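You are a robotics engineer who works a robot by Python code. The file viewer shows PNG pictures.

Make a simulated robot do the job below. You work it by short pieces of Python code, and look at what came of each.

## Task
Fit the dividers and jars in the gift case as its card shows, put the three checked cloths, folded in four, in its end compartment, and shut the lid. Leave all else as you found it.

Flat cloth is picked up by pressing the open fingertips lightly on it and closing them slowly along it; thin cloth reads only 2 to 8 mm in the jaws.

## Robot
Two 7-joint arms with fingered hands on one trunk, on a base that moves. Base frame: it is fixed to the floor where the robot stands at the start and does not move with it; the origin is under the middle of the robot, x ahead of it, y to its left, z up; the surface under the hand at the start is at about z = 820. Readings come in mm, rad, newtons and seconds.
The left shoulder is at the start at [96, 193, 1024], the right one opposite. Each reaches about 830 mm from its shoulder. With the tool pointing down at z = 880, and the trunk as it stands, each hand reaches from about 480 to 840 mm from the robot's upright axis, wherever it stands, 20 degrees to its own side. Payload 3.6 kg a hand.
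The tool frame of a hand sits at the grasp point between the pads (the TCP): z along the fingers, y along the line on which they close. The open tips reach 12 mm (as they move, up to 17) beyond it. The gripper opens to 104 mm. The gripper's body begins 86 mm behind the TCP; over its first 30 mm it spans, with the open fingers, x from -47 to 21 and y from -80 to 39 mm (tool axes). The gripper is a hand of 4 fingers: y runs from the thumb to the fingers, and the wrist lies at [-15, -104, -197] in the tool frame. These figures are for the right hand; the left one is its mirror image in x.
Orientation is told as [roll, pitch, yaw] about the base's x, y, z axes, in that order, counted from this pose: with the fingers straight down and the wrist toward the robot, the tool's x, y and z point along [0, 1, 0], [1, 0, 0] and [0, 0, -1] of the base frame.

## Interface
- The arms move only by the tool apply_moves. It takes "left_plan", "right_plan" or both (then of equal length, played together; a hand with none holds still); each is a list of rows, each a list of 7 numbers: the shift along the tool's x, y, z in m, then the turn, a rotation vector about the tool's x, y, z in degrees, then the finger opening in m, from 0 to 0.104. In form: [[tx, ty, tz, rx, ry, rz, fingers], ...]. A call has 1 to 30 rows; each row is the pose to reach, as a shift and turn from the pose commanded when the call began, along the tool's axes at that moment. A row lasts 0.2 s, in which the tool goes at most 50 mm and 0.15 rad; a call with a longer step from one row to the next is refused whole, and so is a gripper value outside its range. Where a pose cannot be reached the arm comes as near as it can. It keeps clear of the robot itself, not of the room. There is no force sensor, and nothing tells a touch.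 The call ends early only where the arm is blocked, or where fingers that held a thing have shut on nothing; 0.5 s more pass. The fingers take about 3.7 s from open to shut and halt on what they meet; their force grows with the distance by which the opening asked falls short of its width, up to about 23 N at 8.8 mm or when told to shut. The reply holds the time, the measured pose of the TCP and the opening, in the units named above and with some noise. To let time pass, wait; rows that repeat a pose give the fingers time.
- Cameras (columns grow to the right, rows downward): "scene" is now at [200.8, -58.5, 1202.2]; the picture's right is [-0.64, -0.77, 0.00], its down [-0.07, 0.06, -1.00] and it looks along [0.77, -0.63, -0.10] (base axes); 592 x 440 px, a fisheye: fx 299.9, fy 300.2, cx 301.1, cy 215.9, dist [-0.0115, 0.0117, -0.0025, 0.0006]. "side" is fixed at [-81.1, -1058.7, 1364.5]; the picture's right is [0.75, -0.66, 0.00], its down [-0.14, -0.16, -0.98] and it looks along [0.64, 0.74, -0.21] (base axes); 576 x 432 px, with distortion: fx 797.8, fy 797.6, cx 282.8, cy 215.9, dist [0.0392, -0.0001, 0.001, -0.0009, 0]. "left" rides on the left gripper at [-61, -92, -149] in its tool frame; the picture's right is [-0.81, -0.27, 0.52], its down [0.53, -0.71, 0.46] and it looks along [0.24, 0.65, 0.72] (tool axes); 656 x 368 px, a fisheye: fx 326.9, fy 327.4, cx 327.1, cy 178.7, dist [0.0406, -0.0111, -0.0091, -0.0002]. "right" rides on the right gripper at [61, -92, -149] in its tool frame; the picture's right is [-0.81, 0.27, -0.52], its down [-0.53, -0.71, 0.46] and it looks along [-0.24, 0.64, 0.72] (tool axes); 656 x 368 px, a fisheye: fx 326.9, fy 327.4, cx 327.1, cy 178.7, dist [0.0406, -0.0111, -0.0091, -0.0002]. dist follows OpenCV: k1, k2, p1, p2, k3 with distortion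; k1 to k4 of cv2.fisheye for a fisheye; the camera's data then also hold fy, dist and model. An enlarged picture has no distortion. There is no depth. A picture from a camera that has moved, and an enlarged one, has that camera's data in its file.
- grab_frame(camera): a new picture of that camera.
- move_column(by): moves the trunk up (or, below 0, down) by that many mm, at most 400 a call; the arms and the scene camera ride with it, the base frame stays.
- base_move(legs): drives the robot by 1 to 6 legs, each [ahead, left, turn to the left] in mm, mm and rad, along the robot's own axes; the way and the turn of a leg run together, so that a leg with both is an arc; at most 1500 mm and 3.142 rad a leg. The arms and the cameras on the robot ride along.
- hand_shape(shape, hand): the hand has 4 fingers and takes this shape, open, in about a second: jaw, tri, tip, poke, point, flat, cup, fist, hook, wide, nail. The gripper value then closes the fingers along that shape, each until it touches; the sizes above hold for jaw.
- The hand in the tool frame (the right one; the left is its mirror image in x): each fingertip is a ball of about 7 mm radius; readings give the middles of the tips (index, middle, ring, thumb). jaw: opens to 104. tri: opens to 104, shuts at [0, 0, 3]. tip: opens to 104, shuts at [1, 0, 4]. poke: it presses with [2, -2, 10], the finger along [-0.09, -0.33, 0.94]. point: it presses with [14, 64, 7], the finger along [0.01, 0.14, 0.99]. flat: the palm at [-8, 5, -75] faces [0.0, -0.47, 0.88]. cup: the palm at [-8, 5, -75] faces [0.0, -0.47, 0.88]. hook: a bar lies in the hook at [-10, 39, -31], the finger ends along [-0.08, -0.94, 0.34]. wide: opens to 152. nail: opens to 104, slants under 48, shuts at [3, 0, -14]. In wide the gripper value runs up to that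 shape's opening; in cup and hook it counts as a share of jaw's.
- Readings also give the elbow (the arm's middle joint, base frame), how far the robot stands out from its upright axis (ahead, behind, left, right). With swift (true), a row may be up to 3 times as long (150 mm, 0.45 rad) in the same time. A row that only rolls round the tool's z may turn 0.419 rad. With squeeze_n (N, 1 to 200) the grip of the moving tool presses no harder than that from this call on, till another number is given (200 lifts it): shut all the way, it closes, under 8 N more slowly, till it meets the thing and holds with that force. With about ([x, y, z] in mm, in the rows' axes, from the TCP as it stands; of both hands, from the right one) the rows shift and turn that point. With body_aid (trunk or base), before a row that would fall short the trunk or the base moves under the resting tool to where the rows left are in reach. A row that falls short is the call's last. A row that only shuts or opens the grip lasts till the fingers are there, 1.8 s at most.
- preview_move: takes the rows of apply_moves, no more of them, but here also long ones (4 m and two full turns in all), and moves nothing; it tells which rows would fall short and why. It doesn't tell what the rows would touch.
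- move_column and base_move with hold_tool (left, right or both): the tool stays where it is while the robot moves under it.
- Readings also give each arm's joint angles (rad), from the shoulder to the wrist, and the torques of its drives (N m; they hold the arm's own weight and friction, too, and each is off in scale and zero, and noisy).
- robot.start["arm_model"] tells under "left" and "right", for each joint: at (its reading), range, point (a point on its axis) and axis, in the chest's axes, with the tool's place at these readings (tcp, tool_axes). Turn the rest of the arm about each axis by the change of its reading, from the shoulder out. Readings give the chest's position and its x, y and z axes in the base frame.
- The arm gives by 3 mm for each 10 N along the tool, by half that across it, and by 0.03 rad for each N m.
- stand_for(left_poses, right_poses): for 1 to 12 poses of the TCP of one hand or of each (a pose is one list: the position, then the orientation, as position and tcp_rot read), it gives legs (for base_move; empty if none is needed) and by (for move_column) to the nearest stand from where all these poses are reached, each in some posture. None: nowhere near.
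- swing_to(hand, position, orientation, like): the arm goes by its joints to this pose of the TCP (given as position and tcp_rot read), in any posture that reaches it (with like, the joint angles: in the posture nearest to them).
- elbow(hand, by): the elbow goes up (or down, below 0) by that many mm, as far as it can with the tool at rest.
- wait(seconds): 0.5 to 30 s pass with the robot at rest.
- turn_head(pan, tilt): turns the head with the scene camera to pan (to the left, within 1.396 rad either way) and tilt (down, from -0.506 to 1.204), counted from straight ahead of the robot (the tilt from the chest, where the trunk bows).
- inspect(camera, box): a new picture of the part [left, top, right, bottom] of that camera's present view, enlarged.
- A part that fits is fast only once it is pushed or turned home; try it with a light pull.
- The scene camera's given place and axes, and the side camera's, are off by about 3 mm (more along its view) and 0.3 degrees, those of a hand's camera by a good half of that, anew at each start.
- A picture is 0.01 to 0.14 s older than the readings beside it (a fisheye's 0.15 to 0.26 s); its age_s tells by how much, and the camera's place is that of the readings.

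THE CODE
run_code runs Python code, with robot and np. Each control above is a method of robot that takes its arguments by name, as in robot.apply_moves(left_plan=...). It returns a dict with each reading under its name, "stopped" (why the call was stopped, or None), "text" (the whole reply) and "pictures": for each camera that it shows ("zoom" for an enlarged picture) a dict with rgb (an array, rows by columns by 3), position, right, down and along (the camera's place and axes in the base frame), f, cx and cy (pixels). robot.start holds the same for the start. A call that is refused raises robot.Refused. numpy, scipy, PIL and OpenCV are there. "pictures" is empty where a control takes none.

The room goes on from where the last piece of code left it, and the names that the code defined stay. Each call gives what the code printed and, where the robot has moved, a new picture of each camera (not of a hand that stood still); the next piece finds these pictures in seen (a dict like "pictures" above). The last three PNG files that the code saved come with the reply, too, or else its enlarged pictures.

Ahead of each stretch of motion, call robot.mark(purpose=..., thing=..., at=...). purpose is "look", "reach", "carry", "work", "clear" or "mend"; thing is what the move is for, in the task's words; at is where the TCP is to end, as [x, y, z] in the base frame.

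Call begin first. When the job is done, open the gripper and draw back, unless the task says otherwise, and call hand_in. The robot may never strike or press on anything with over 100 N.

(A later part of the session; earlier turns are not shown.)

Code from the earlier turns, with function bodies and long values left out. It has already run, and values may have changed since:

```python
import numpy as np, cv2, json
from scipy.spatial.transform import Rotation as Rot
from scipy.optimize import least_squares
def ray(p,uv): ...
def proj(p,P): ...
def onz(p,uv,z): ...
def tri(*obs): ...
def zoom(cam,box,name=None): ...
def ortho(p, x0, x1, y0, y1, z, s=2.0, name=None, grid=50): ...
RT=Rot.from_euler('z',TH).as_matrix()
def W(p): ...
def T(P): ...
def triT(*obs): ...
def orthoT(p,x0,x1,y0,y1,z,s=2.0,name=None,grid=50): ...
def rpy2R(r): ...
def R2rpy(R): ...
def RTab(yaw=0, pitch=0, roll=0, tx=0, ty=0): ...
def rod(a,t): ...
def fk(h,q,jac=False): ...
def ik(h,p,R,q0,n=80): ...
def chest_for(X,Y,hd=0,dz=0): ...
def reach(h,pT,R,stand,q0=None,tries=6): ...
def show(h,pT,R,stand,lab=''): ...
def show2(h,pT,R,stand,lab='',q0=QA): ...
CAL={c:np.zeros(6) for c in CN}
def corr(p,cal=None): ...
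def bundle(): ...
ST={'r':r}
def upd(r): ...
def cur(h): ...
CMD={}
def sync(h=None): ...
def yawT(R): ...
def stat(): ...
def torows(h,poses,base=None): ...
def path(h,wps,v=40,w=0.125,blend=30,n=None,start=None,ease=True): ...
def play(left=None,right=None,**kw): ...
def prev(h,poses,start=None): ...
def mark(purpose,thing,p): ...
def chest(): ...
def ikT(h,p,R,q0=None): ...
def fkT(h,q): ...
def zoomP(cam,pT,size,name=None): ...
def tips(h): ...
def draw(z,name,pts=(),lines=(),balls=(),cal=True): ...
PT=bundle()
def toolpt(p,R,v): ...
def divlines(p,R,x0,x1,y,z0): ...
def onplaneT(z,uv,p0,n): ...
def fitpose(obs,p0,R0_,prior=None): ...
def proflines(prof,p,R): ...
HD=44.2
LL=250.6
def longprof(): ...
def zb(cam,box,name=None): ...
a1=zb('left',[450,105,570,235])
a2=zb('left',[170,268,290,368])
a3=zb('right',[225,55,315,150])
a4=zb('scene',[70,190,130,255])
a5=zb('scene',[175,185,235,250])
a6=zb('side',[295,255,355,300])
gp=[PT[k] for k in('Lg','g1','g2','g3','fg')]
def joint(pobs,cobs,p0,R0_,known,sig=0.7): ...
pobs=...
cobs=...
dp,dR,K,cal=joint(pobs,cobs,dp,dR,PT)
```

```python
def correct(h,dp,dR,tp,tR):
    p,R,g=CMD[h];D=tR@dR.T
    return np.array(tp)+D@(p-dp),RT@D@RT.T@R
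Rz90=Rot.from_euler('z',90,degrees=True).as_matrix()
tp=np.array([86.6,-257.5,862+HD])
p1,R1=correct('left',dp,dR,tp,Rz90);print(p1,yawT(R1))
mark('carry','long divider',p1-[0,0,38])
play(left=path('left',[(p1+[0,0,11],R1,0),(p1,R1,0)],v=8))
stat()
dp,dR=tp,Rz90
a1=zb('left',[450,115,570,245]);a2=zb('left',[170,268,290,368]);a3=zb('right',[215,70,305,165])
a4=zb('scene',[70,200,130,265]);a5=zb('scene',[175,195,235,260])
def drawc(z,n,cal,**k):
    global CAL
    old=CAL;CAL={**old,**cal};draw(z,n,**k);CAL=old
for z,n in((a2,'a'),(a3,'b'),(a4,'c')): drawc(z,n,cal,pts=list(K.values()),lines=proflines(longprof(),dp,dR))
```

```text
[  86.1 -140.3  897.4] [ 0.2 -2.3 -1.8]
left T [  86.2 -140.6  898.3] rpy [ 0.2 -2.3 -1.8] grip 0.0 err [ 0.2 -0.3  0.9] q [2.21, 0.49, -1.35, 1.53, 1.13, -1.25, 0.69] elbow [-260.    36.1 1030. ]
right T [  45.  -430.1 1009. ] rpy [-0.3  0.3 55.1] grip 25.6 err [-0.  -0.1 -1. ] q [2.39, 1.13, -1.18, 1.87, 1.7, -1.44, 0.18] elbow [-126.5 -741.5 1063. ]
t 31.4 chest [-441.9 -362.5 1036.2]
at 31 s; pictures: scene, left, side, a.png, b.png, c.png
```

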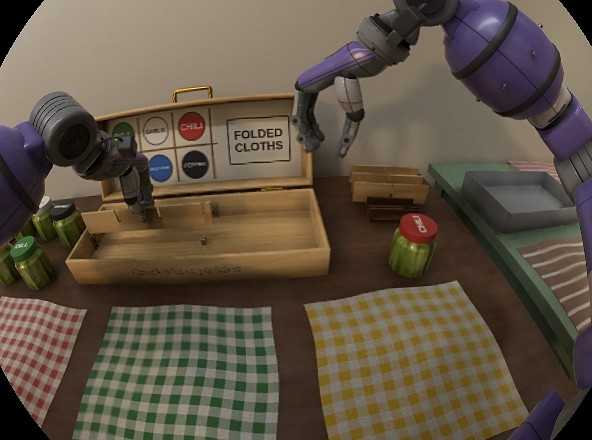

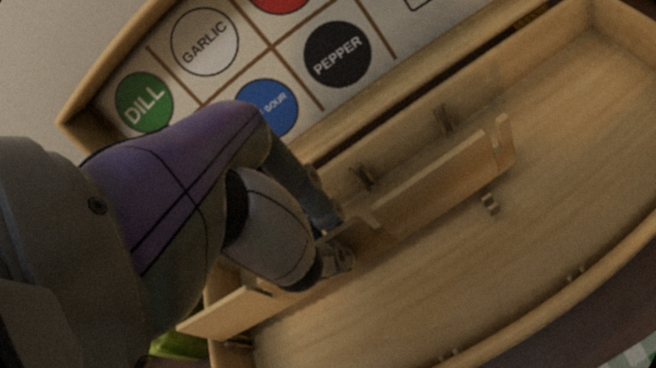

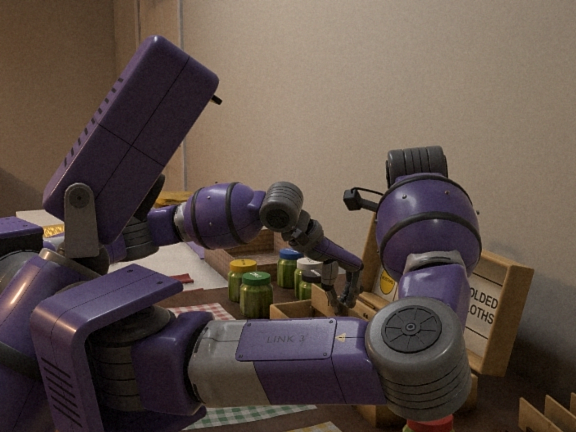

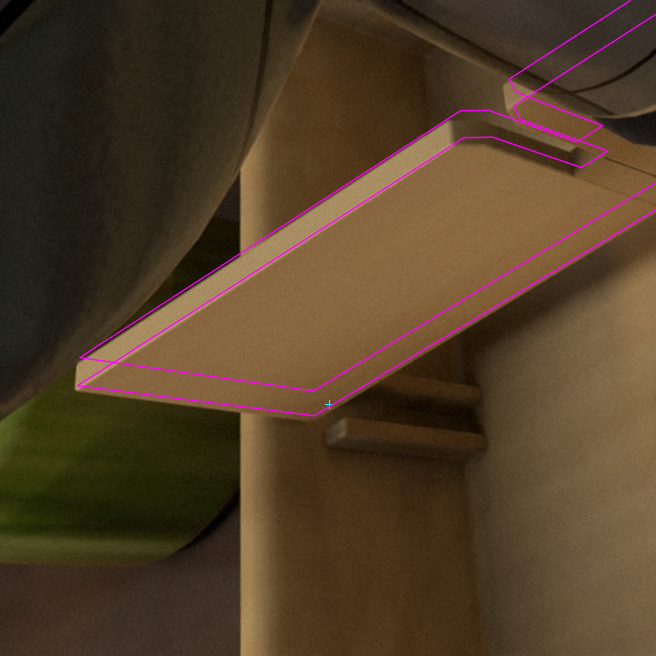

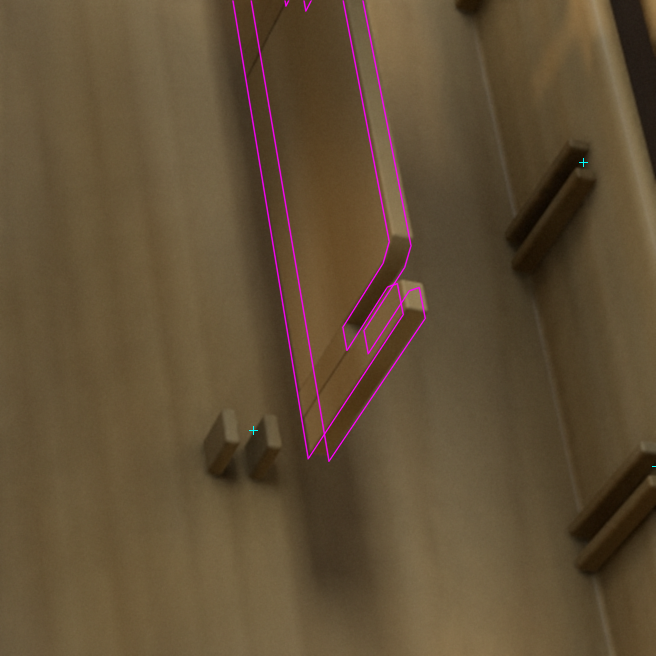

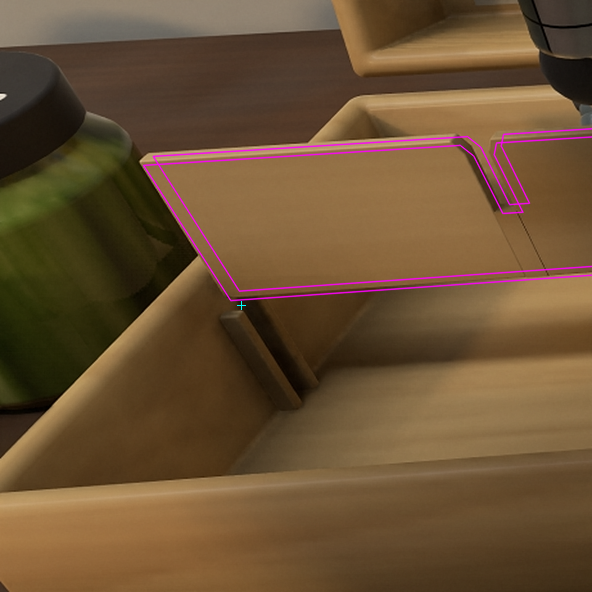

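```python
p2=p1+[0,-0.3,-39.5]
mark('carry','long divider',p2)
play(left=path('left',[(p2,R1,0)],v=7))
stat()
dp=tp+[0,0,-38]
a2=zb('left',[170,268,290,368]);a3=zb('right',[205,85,295,180]);a4=zb('scene',[70,205,230,275])
for z,n in((a2,'a'),(a3,'b'),(a4,'c')): drawc(z,n,cal,lines=proflines(longprof(),dp,dR)[1:])
```

```text
left T [  86.8 -140.3  866.3] rpy [ 0.2 -2.8 -1.8] grip 0.0 err [0.8 0.3 8.4] q [2.14, 0.5, -1.37, 1.55, 1.07, -1.2, 0.71] elbow [-262.    38.6 1011. ]
right T [  44.2 -430.3 1009.4] rpy [-0.4  0.3 55.1] grip 25.6 err [-0.8 -0.3 -0.6] q [2.39, 1.13, -1.18, 1.87, 1.7, -1.44, 0.18] elbow [-126.5 -741.5 1063. ]
t 33.2 chest [-442.8 -362.8 1036.4]
at 33 s; pictures: scene, left, side, a.png, b.png, c.png
```

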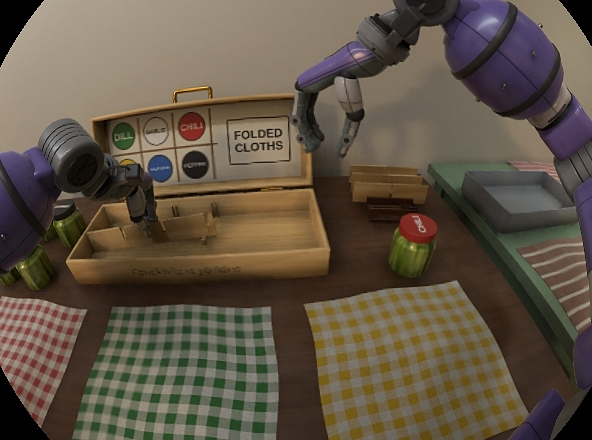

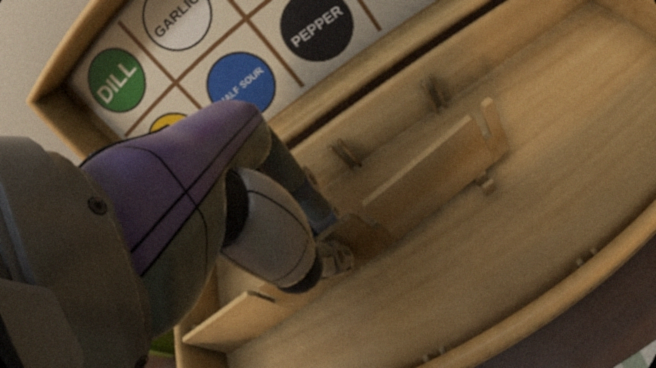

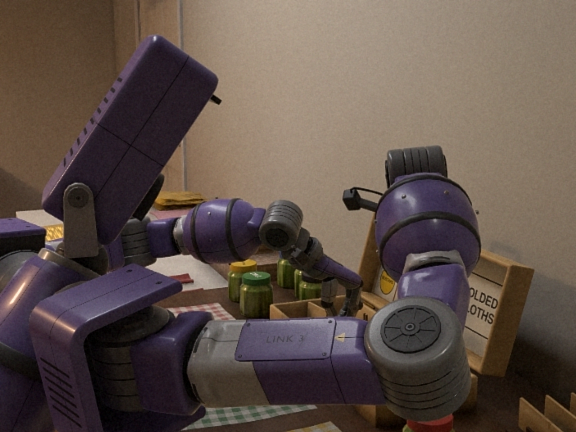

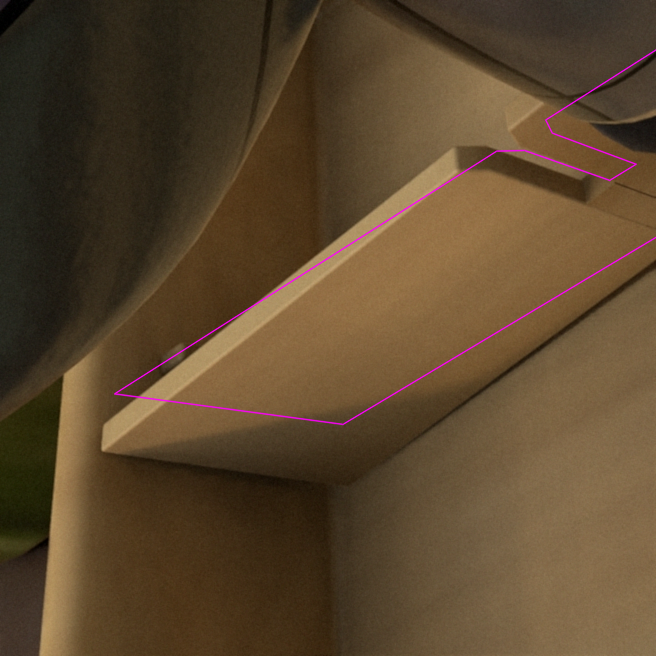

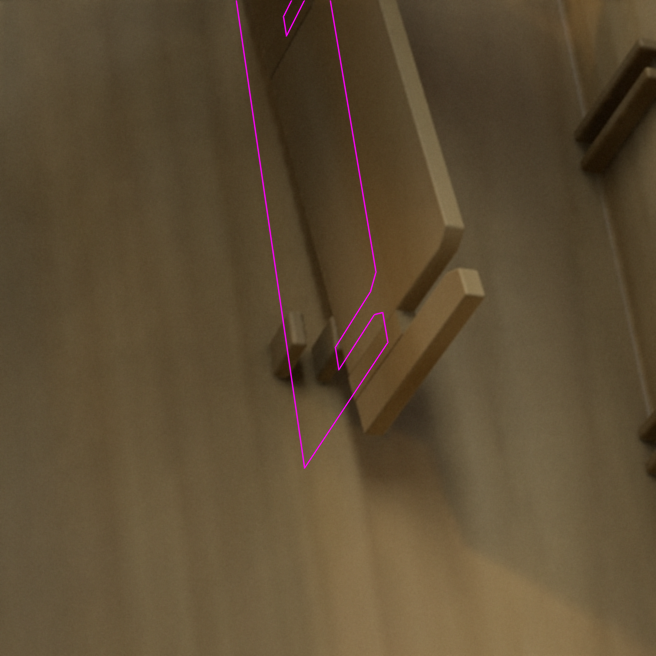

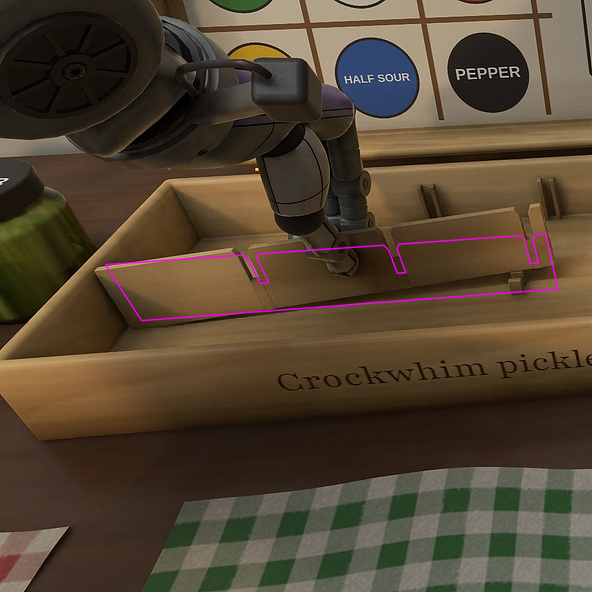

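```python
p3=p1+[0,-2.5,6]
mark('mend','long divider',p3)
play(left=path('left',[(p2+[0,-1.5,10],R1,0),(p3,R1,0)],v=10))
stat();print(ST['r']['left_fingertips'])
a1=zb('left',[440,90,560,220]);a2=zb('left',[170,268,290,368]);a3=zb('right',[215,65,305,160])
a4=zb('scene',[70,200,130,265]);a5=zb('scene',[175,190,235,255])
for z,n in((a1,'a'),(a2,'b'),(a3,'c')): drawc(z,n,cal)
```

```text
left T [  86.1 -142.8  903.8] rpy [ 0.2 -2.3 -1.8] grip 0.0 err [ 0.1 -0.   0.4] q [2.22, 0.48, -1.35, 1.53, 1.14, -1.26, 0.69] elbow [-258.4   34.5 1033. ]
right T [  45.  -430.  1009.1] rpy [-0.3  0.3 55.1] grip 25.6 err [-0.  -0.  -0.9] q [2.39, 1.12, -1.18, 1.87, 1.7, -1.44, 0.18] elbow [-126.5 -741.5 1063. ]
t 34.8 chest [-441.9 -362.5 1036.3]
[[-5.1, 4.0, 4.9], [10.8, 4.3, 4.0], [27.7, 2.6, 0.0], [-0.9, -9.2, 2.3]]
at 35 s; pictures: scene, left, side, a.png, b.png, c.png
```

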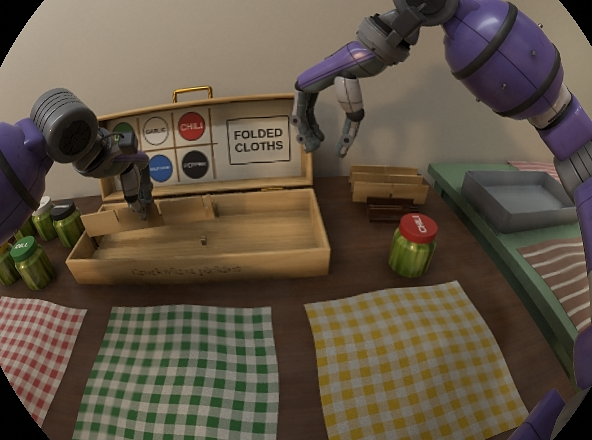

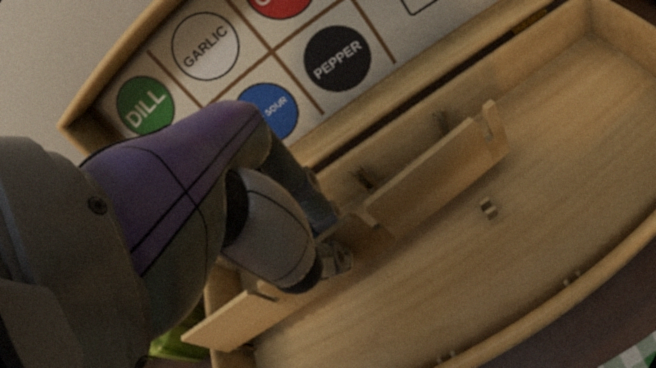

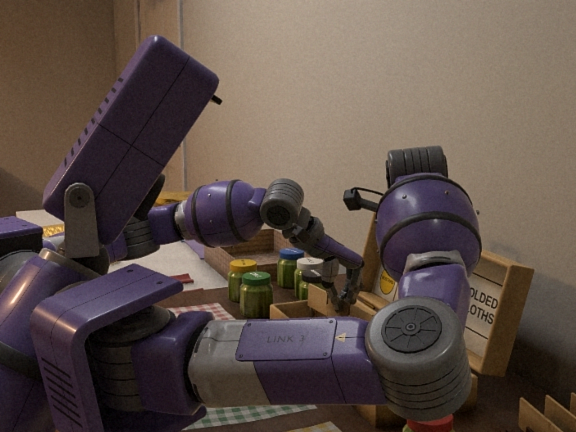

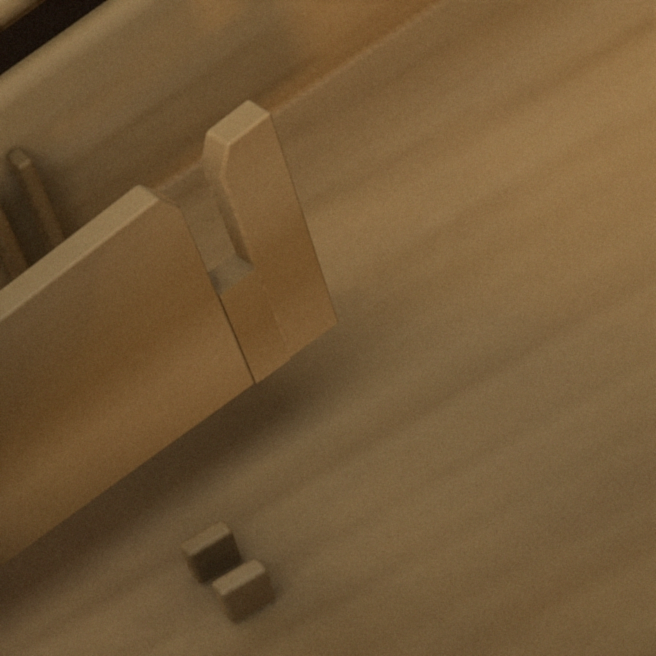

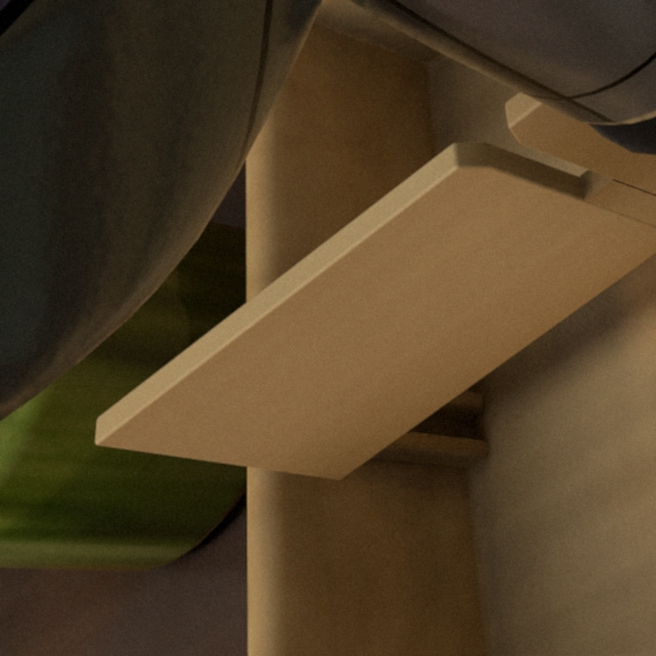

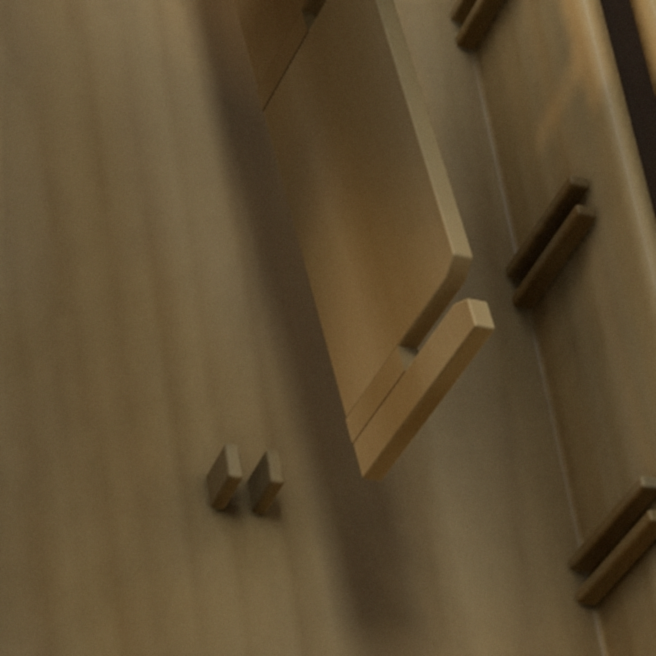

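```python
a6=zb('side',[295,265,355,310])
for z,n in((a4,'a'),(a5,'b'),(a6,'c')): drawc(z,n,cal)
```

```text
at 35 s; pictures: a.png, b.png, c.png
```

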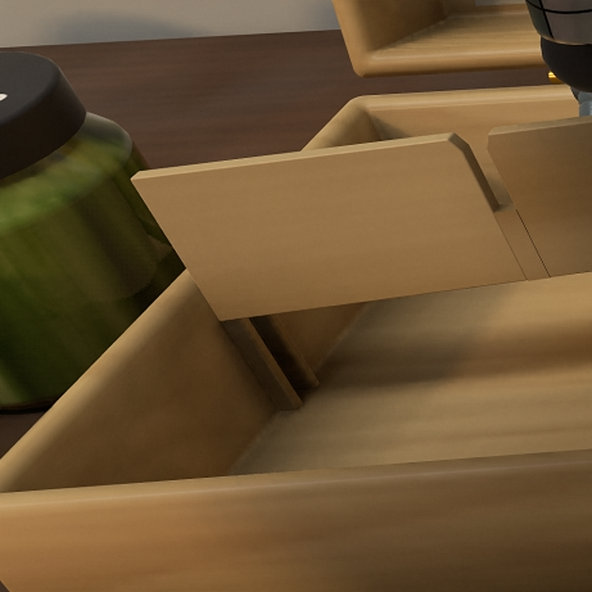

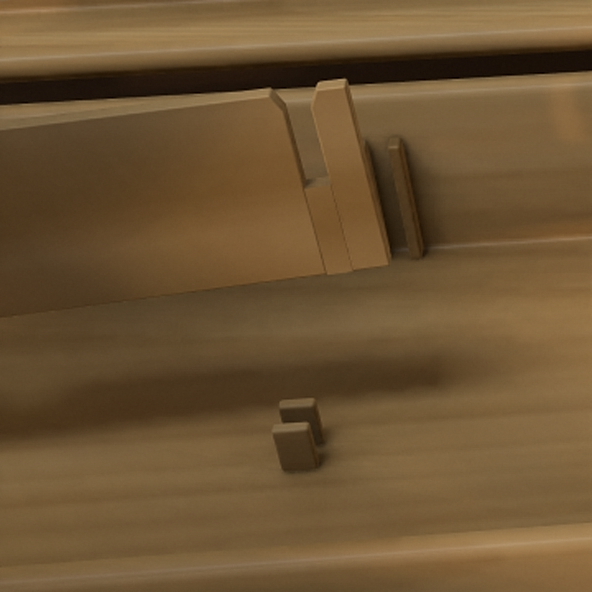

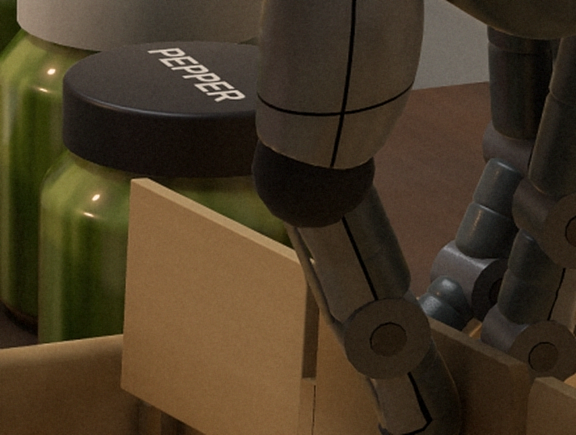

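```python
PT.update(K);PT['Lgb']=np.array([86.7,-9.0,824.5])
pobs=[(a1,(0,2,0),(270,113)),(a1,(0,-2,0),(250,100)),(a1,(0,2,-HD),(338,321)),(a1,(13.3,2,-HD),(255,383)),
 (a3,(0,2,0),(476,327)),(a3,(0,-2,0),(495,329)),(a3,(0,2,-HD),(363,479)),(a3,(0,-2,-HD),(379,479)),
 (a5,(0,2,0),(346,85)),(a5,(0,2,-HD),(389,264)),
 (a2,(LL,2,0),(96,444)),(a2,(LL,-2,0),(96,420)),(a2,(LL,2,-HD),(340,480)),
 (a4,(LL,2,0),(131,179)),(a4,(LL,2,-HD),(220,321)),(a6,(LL,2,0),(131,180)),(a6,(LL,2,-HD),(121,387))]
cobs=[(a1,'fg',(222,557)),(a3,'fg',(254,462.5)),(a5,'fg',(293.5,414.5)),(a2,'Lgb',(486,424)),(a4,'Lgb',(309,395)),(a3,'g2',(582.5,198))]
dp,dR,K,cal=joint(pobs,cobs,dp,dR,PT)
for s in(0,23.5,LL): print(s,dp+dR@np.array([s,0,-HD]))
g=zoomP('left',PT['g3']-[0,0,12],56);drawc(g,'a',cal,lines=[[PT['g3']+[-1.5,y,0],PT['g3']+[-1.5,y,-34]] for y in(-2.5,2.5)])
g=zoomP('scene',PT['fg'],50);drawc(g,'b',cal)
g=zoomP('left',[8,-246,858],56);drawc(g,'c',cal,pts=[[9.5,-246.3,858.3]])
```

```text
resid [1.7 2.4 1.9 0.6 1.9 0.3 1.1 3.3 0.9 1.2 1.7 3.2 0.9 1.6 0.4 1.9 1.8 0.4 0.6 1.  0.  0.4 0.1]
left [0.04, -0.71, 3.38, 0.11, 0.11, -0.07]
right [0.08, 0.02, -0.11, -0.09, 0.07, -0.09]
scene [1.05, 0.2, -0.76, -0.06, 0.02, 0.09]
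side [-0.04, -0.0, -0.01, -0.0, -0.05, 0.0]
{'Lgb': [86.8, -9.0, 824.6], 'fg': [86.3, -233.6, 836.0], 'g2': [163.6, -166.1, 858.3]}
pos [  94.9 -258.4  916.4] rpy [3.57, 2.21, 93.74]
0 [  92.3 -260.3  872.3]
23.5 [  90.8 -236.9  871.4]
250.6 [ 76.  -10.4 862.7]
at 35 s; pictures: a.png, b.png, c.png
```

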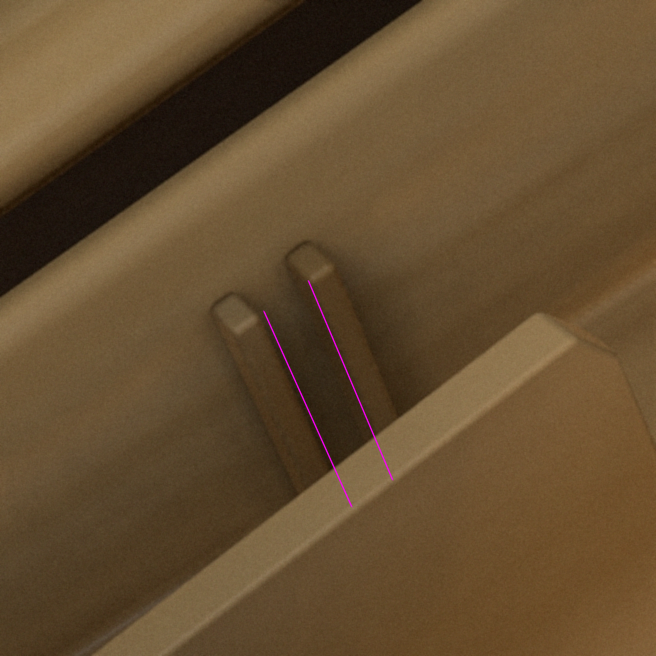

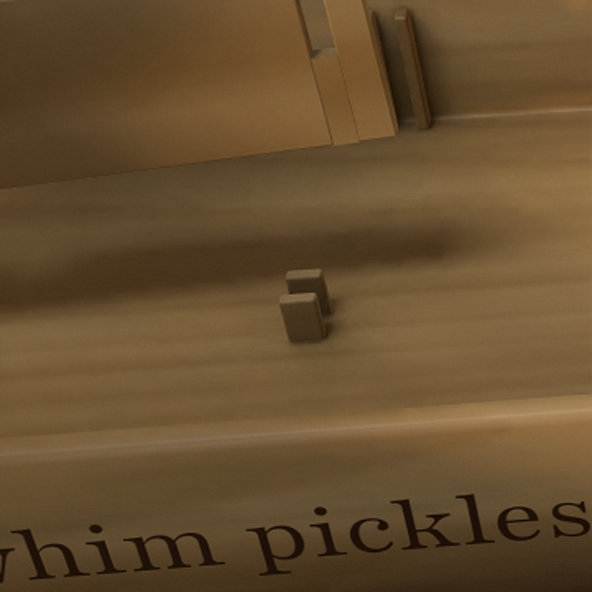

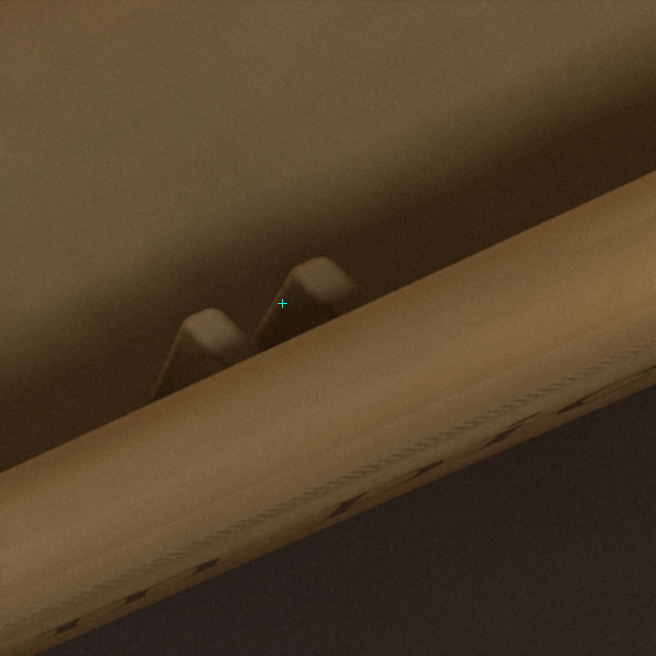

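```python
TD=3.5
pobs=[(z,(m[0],np.sign(m[1])*TD/2,m[2]),uv) for z,m,uv in pobs]
dp,dR,K,cal=joint(pobs,cobs,dp,dR,PT)
tp=np.array([86.8,-257.7,860.8+HD])
p1,R1=correct('left',dp,dR,tp,Rz90);print(p1,yawT(R1))
mark('mend','long divider',p1-[0,0,37])
play(left=path('left',[(p1+[0,-1,4],R1,0),(p1,R1,0)],v=6,w=0.04))
stat()
dp,dR=tp,Rz90
a2=zoomP('left',PT['Lg']+[0,-4,0],62);a4=zoomP('scene',PT['Lg']+[0,-10,0],50);a3=zb('right',[215,70,305,165])
for z,n in((a2,'a'),(a3,'b'),(a4,'c')): drawc(z,n,cal)
print([proj(corr(z,cal),W(dp+dR@np.array([LL,TD/2,-HD]))) for z in(a2,a4)],[proj(corr(z,cal),W(PT['Lg'])) for z in(a2,a4)])
```

```text
resid [1.  0.5 1.7 0.8 1.2 0.9 0.6 1.7 0.7 1.2 0.9 1.3 0.7 1.4 0.3 1.9 1.9 0.4 0.5 0.9 0.  0.5 0.1]
left [0.12, -0.68, 3.42, 0.12, 0.09, -0.09]
right [0.03, 0.0, -0.07, -0.09, 0.07, -0.08]
scene [1.0, 0.14, -0.72, -0.06, 0.02, 0.08]
side [-0.04, -0.0, -0.01, -0.0, -0.05, 0.01]
{'Lgb': [86.9, -9.1, 824.6], 'fg': [86.3, -233.6, 836.1], 'g2': [163.6, -166.1, 858.3]}
pos [  94.9 -258.4  916.4] rpy [3.75, 2.22, 93.75]
[  86.1 -141.3  896.4] [ 2.8 -5.8 -5.6]
left T [  86.5 -140.9  896.9] rpy [ 2.8 -5.8 -5.6] grip 0.0 err [0.4 0.4 0.5] q [2.19, 0.52, -1.36, 1.59, 1.08, -1.19, 0.66] elbow [-266.5   42.3 1025. ]
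right T [  45.  -430.1 1009. ] rpy [-0.3  0.3 55.1] grip 25.6 err [-0.  -0.1 -1. ] q [2.39, 1.13, -1.18, 1.87, 1.7, -1.44, 0.18] elbow [-126.5 -741.5 1063. ]
t 36.3 chest [-441.8 -362.6 1036.3]
[array([[286.6, 460.1]]), array([[268.6, 281.6]])] [array([[302.4, 444.8]]), array([[276.8, 284. ]])]
at 36 s; pictures: scene, left, side, a.png, b.png, c.png
```

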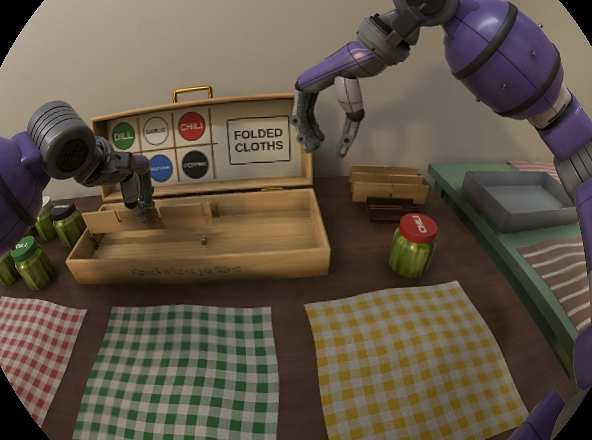

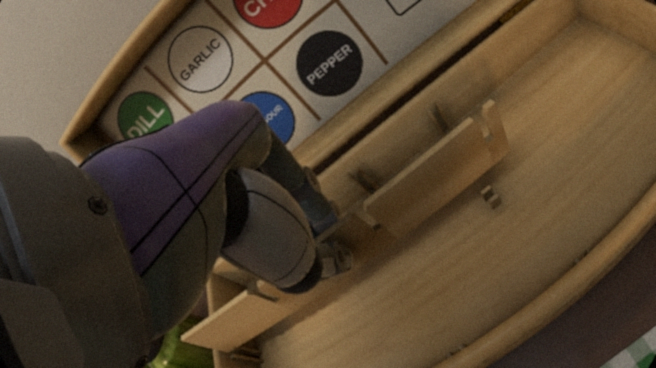

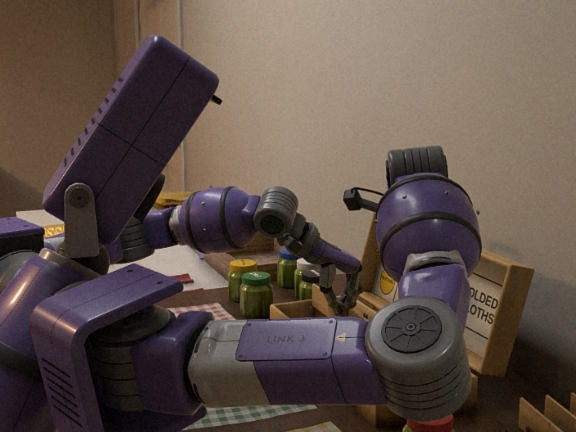

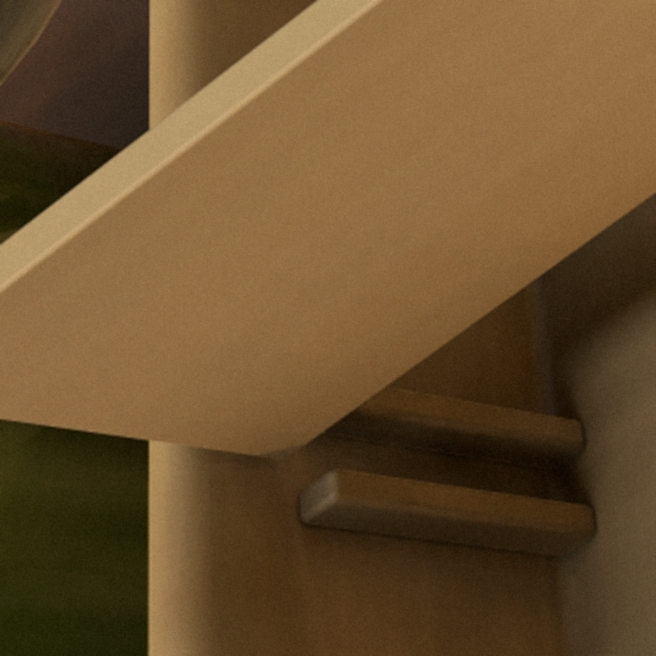

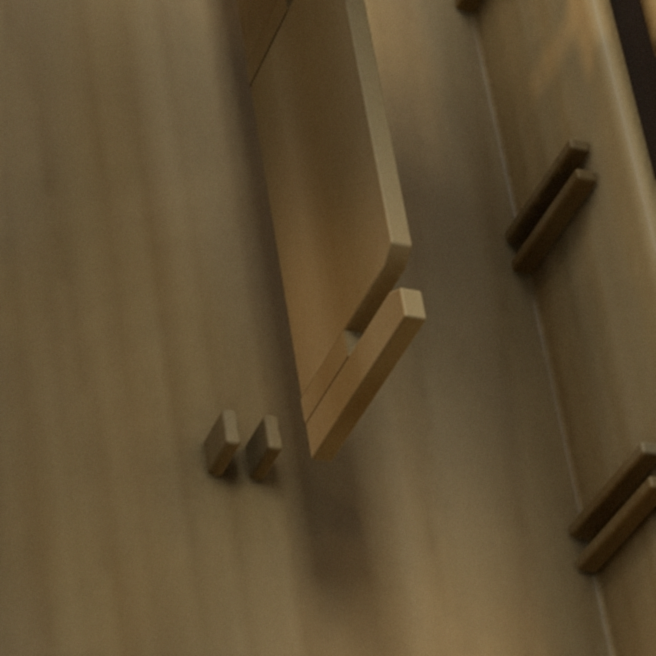

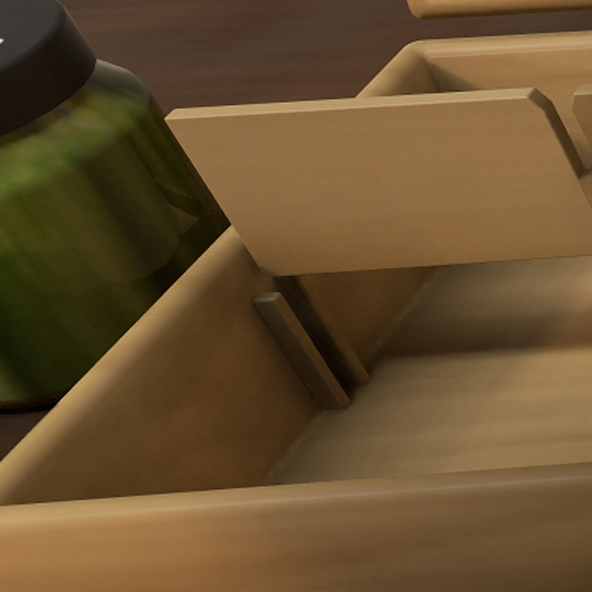

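```python
def tric(cal,*obs):
    X,e=tri(*[(corr(z,cal),uv) for z,uv in obs]);return T(X),e
c=tric(cal,(a2,(284,457)),(a4,(268,276)));ri=tric(cal,(a2,(337,471)),(a4,(279,294)));rt=tric(cal,(a2,(320,497)),(a4,(266,298)))
print(c,ri,rt)
for z,uvc,uvr in((a2,(284,457),(320,497)),(a4,(268,276),(266,298))):
    for dz in(1.5,2.5,3.5):
        print(z['cam'],dz,T(onz(corr(z,cal),uvc,858.7+dz))-T(onz(corr(z,cal),uvr,858.7)))
for uv,z in(((312,458),861.2),((331,458),861.2),((405,316),905.4),((425,318),905.4),((229,427),836),((273,433),836)):
    print(uv,T(onz(corr(a3,cal),uv,z)))
```

```text
(array([ 84.4,  -8.5, 862.7]), [0.3, 0.3]) (array([ 82.7, -10.2, 858.5]), [0.6, 0.6]) (array([ 81.4,  -8.1, 858.6]), [0.5, 0.5])
left 1.5 [4.7 2.8 1.5]
left 2.5 [4.1 1.7 2.5]
left 3.5 [3.5 0.6 3.5]
scene 1.5 [6.3 2.3 1.5]
scene 2.5 [5.  1.1 2.5]
scene 3.5 [ 3.6 -0.1  3.5]
(312, 458) [  85.9 -256.7  861.2]
(331, 458) [  89.6 -256.1  861.2]
(405, 316) [  85.5 -257.1  905.4]
(425, 318) [  89.2 -256.8  905.4]
(229, 427) [  81.7 -233.7  836. ]
(273, 433) [  90.6 -233.8  836. ]
at 36 s; pictures: none, as the robot has not moved
```

```python
a6=zoomP('side',PT['Lg']+[0,0,5],48);drawc(a6,'a',cal)
a7=zoomP('right',PT['Lg']+[0,-8,0],50);drawc(a7,'b',cal)
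print([proj(corr(z,cal),W(dp+dR@np.array([LL,TD/2,-HD]))) for z in(a6,a7)],[proj(corr(z,cal),W(PT['Lg'])) for z in(a6,a7)])
```

```text
[array([[287.7, 231.8]]), array([[338.1, 194.6]])] [array([[296.6, 242.5]]), array([[343.3, 206.5]])]
at 36 s; pictures: a.png, b.png
```

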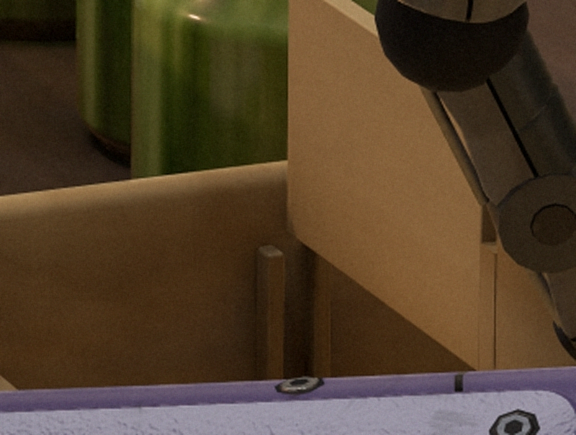

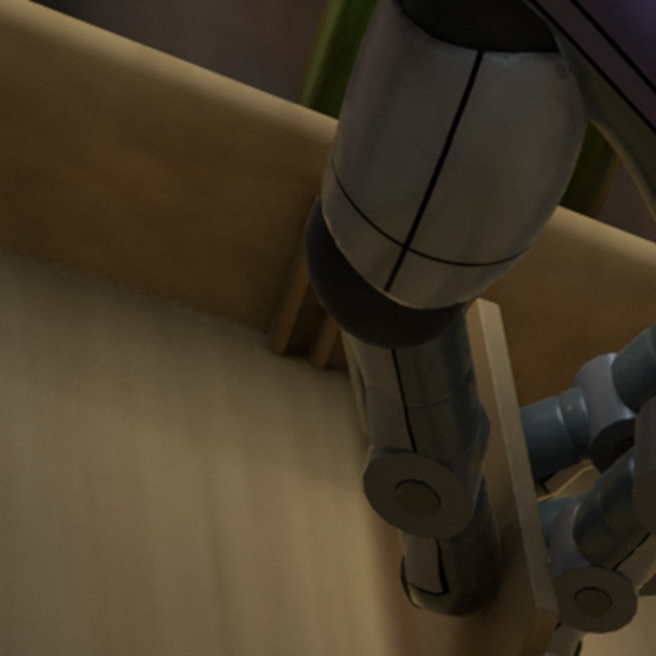

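```python
p1=p1+[-0.7,0,0]
play(left=[(p1,R1,0),(p1+[0,0,-2],R1,0),(p1+[0,0,-5],R1,0),(p1+[0,0,-9],R1,0),(p1+[0,0,-14],R1,0),(p1+[0,0,-19],R1,0)])
stat()
a2=zoomP('left',PT['Lg']+[0,-4,-5],90);a3=zb('right',[205,75,295,170]);a1=zoomP('left',PT['fg'],90)
for z,n in((a2,'a'),(a3,'b'),(a1,'c')): drawc(z,n,cal)
```

```text
left T [  85.7 -141.   877.4] rpy [ 2.8 -5.8 -5.6] grip 0.0 err [0.3 0.3 0. ] q [2.15, 0.53, -1.37, 1.61, 1.04, -1.17, 0.68] elbow [-268.1   43.9 1014. ]
right T [  45.  -430.1 1009. ] rpy [-0.3  0.3 55.1] grip 25.6 err [-0.  -0.1 -1. ] q [2.39, 1.13, -1.18, 1.87, 1.7, -1.44, 0.18] elbow [-126.5 -741.5 1063. ]
t 37.9 chest [-441.9 -362.5 1036.3]
at 38 s; pictures: scene, left, side, a.png, b.png, c.png
```

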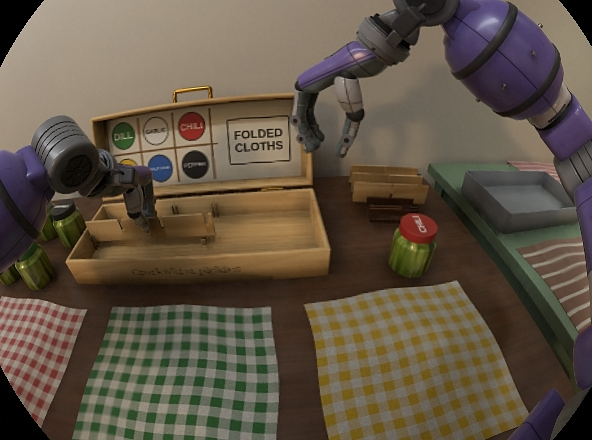

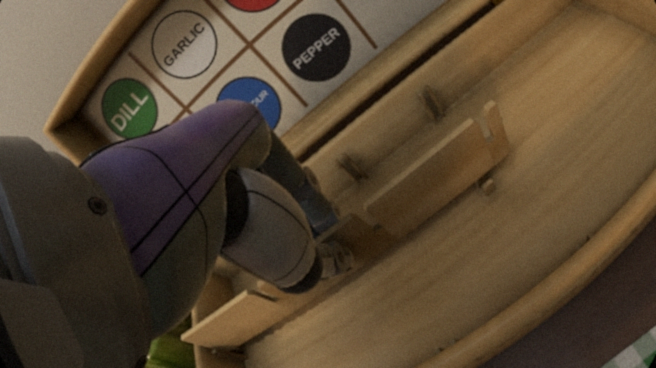

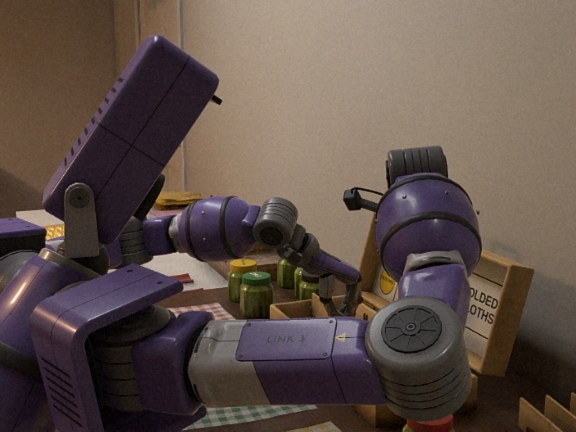

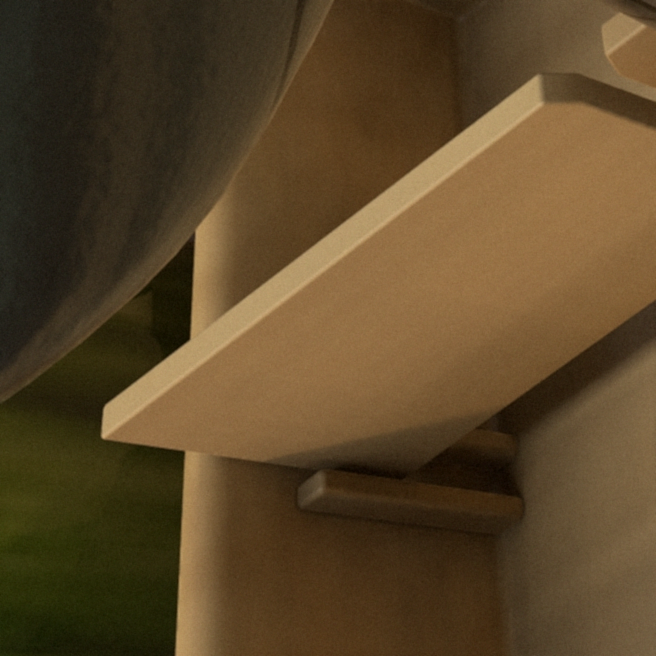

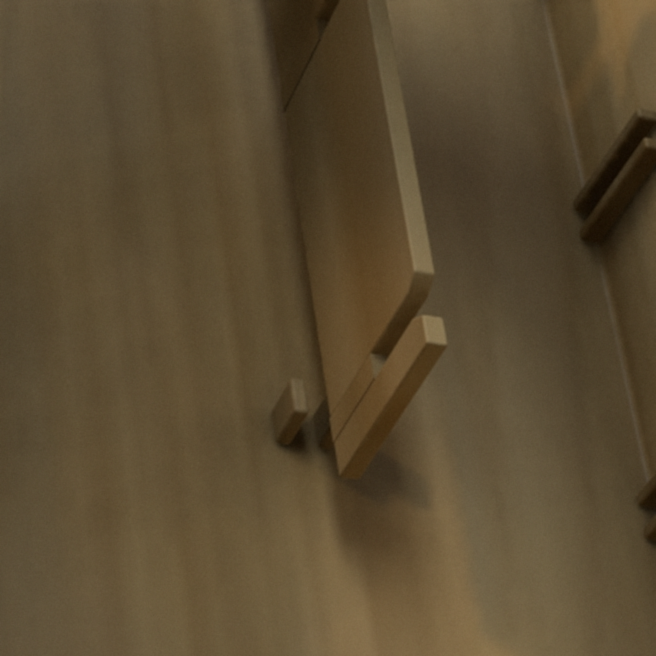

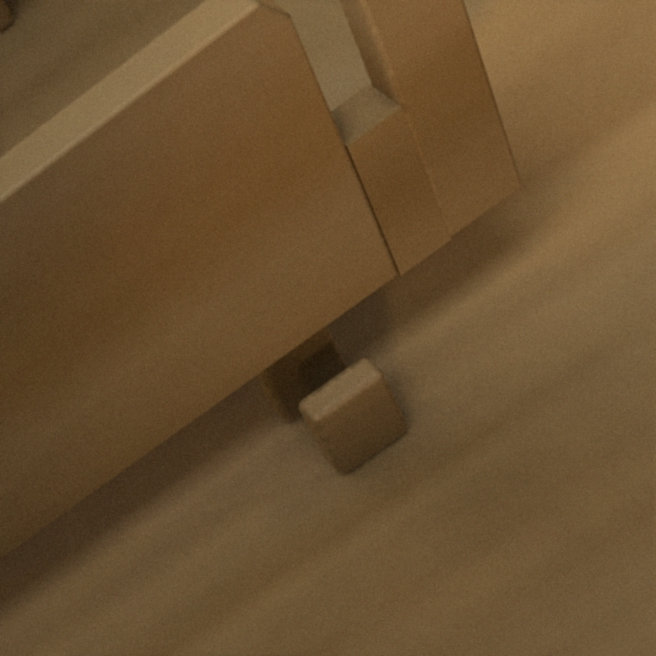

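```python
for uv,z in(((339,477),842),((358,478),842),((427,343),886.2),((447,345),886.2),((297,397),836)):
    print(uv,T(onz(corr(a3,cal),uv,z)))
c1=tric(cal,(a3,(339,477)),(a1,(520,185)));c2=tric(cal,(a3,(297,397)),(a1,(340,390)));print(c1,c2,c1[0]-c2[0])
```

```text
(339, 477) [  85.2 -255.7  842. ]
(358, 478) [  89.  -255.4  842. ]
(427, 343) [  85.3 -255.5  886.2]
(447, 345) [  89.1 -255.3  886.2]
(297, 397) [  81.8 -234.   836. ]
(array([  83.9, -256.7,  843. ]), [0.8, 0.8]) (array([  81.8, -233.4,  834.9]), [0.4, 0.4]) [  2.1 -23.3   8.1]
at 38 s; pictures: none, as the robot has not moved
```

```python
p2=p1+[-0.2,-0.4,-39]
mark('carry','long divider',p2)
play(left=path('left',[(p2,R1,0)],v=5))
stat()
a3=zb('right',[205,85,295,180]);a4=zb('scene',[70,205,230,275]);a1=zoomP('left',PT['fg'],150)
for z,n in((a1,'a'),(a3,'b'),(a4,'c')): drawc(z,n,cal)
```

```text
left T [  85.7 -141.3  860.1] rpy [ 2.8 -6.  -5.5] grip 0.0 err [0.5 0.4 2.7] q [2.14, 0.53, -1.4, 1.62, 1.01, -1.14, 0.7] elbow [-269.7   45.4 1009. ]
right T [  44.7 -430.  1009.2] rpy [-0.4  0.3 55.2] grip 25.6 err [-0.3  0.  -0.8] q [2.39, 1.12, -1.18, 1.87, 1.7, -1.44, 0.18] elbow [-126.5 -741.5 1063. ]
t 39.6 chest [-441.9 -362.5 1035.5]
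at 40 s; pictures: scene, left, side, a.png, b.png, c.png
```

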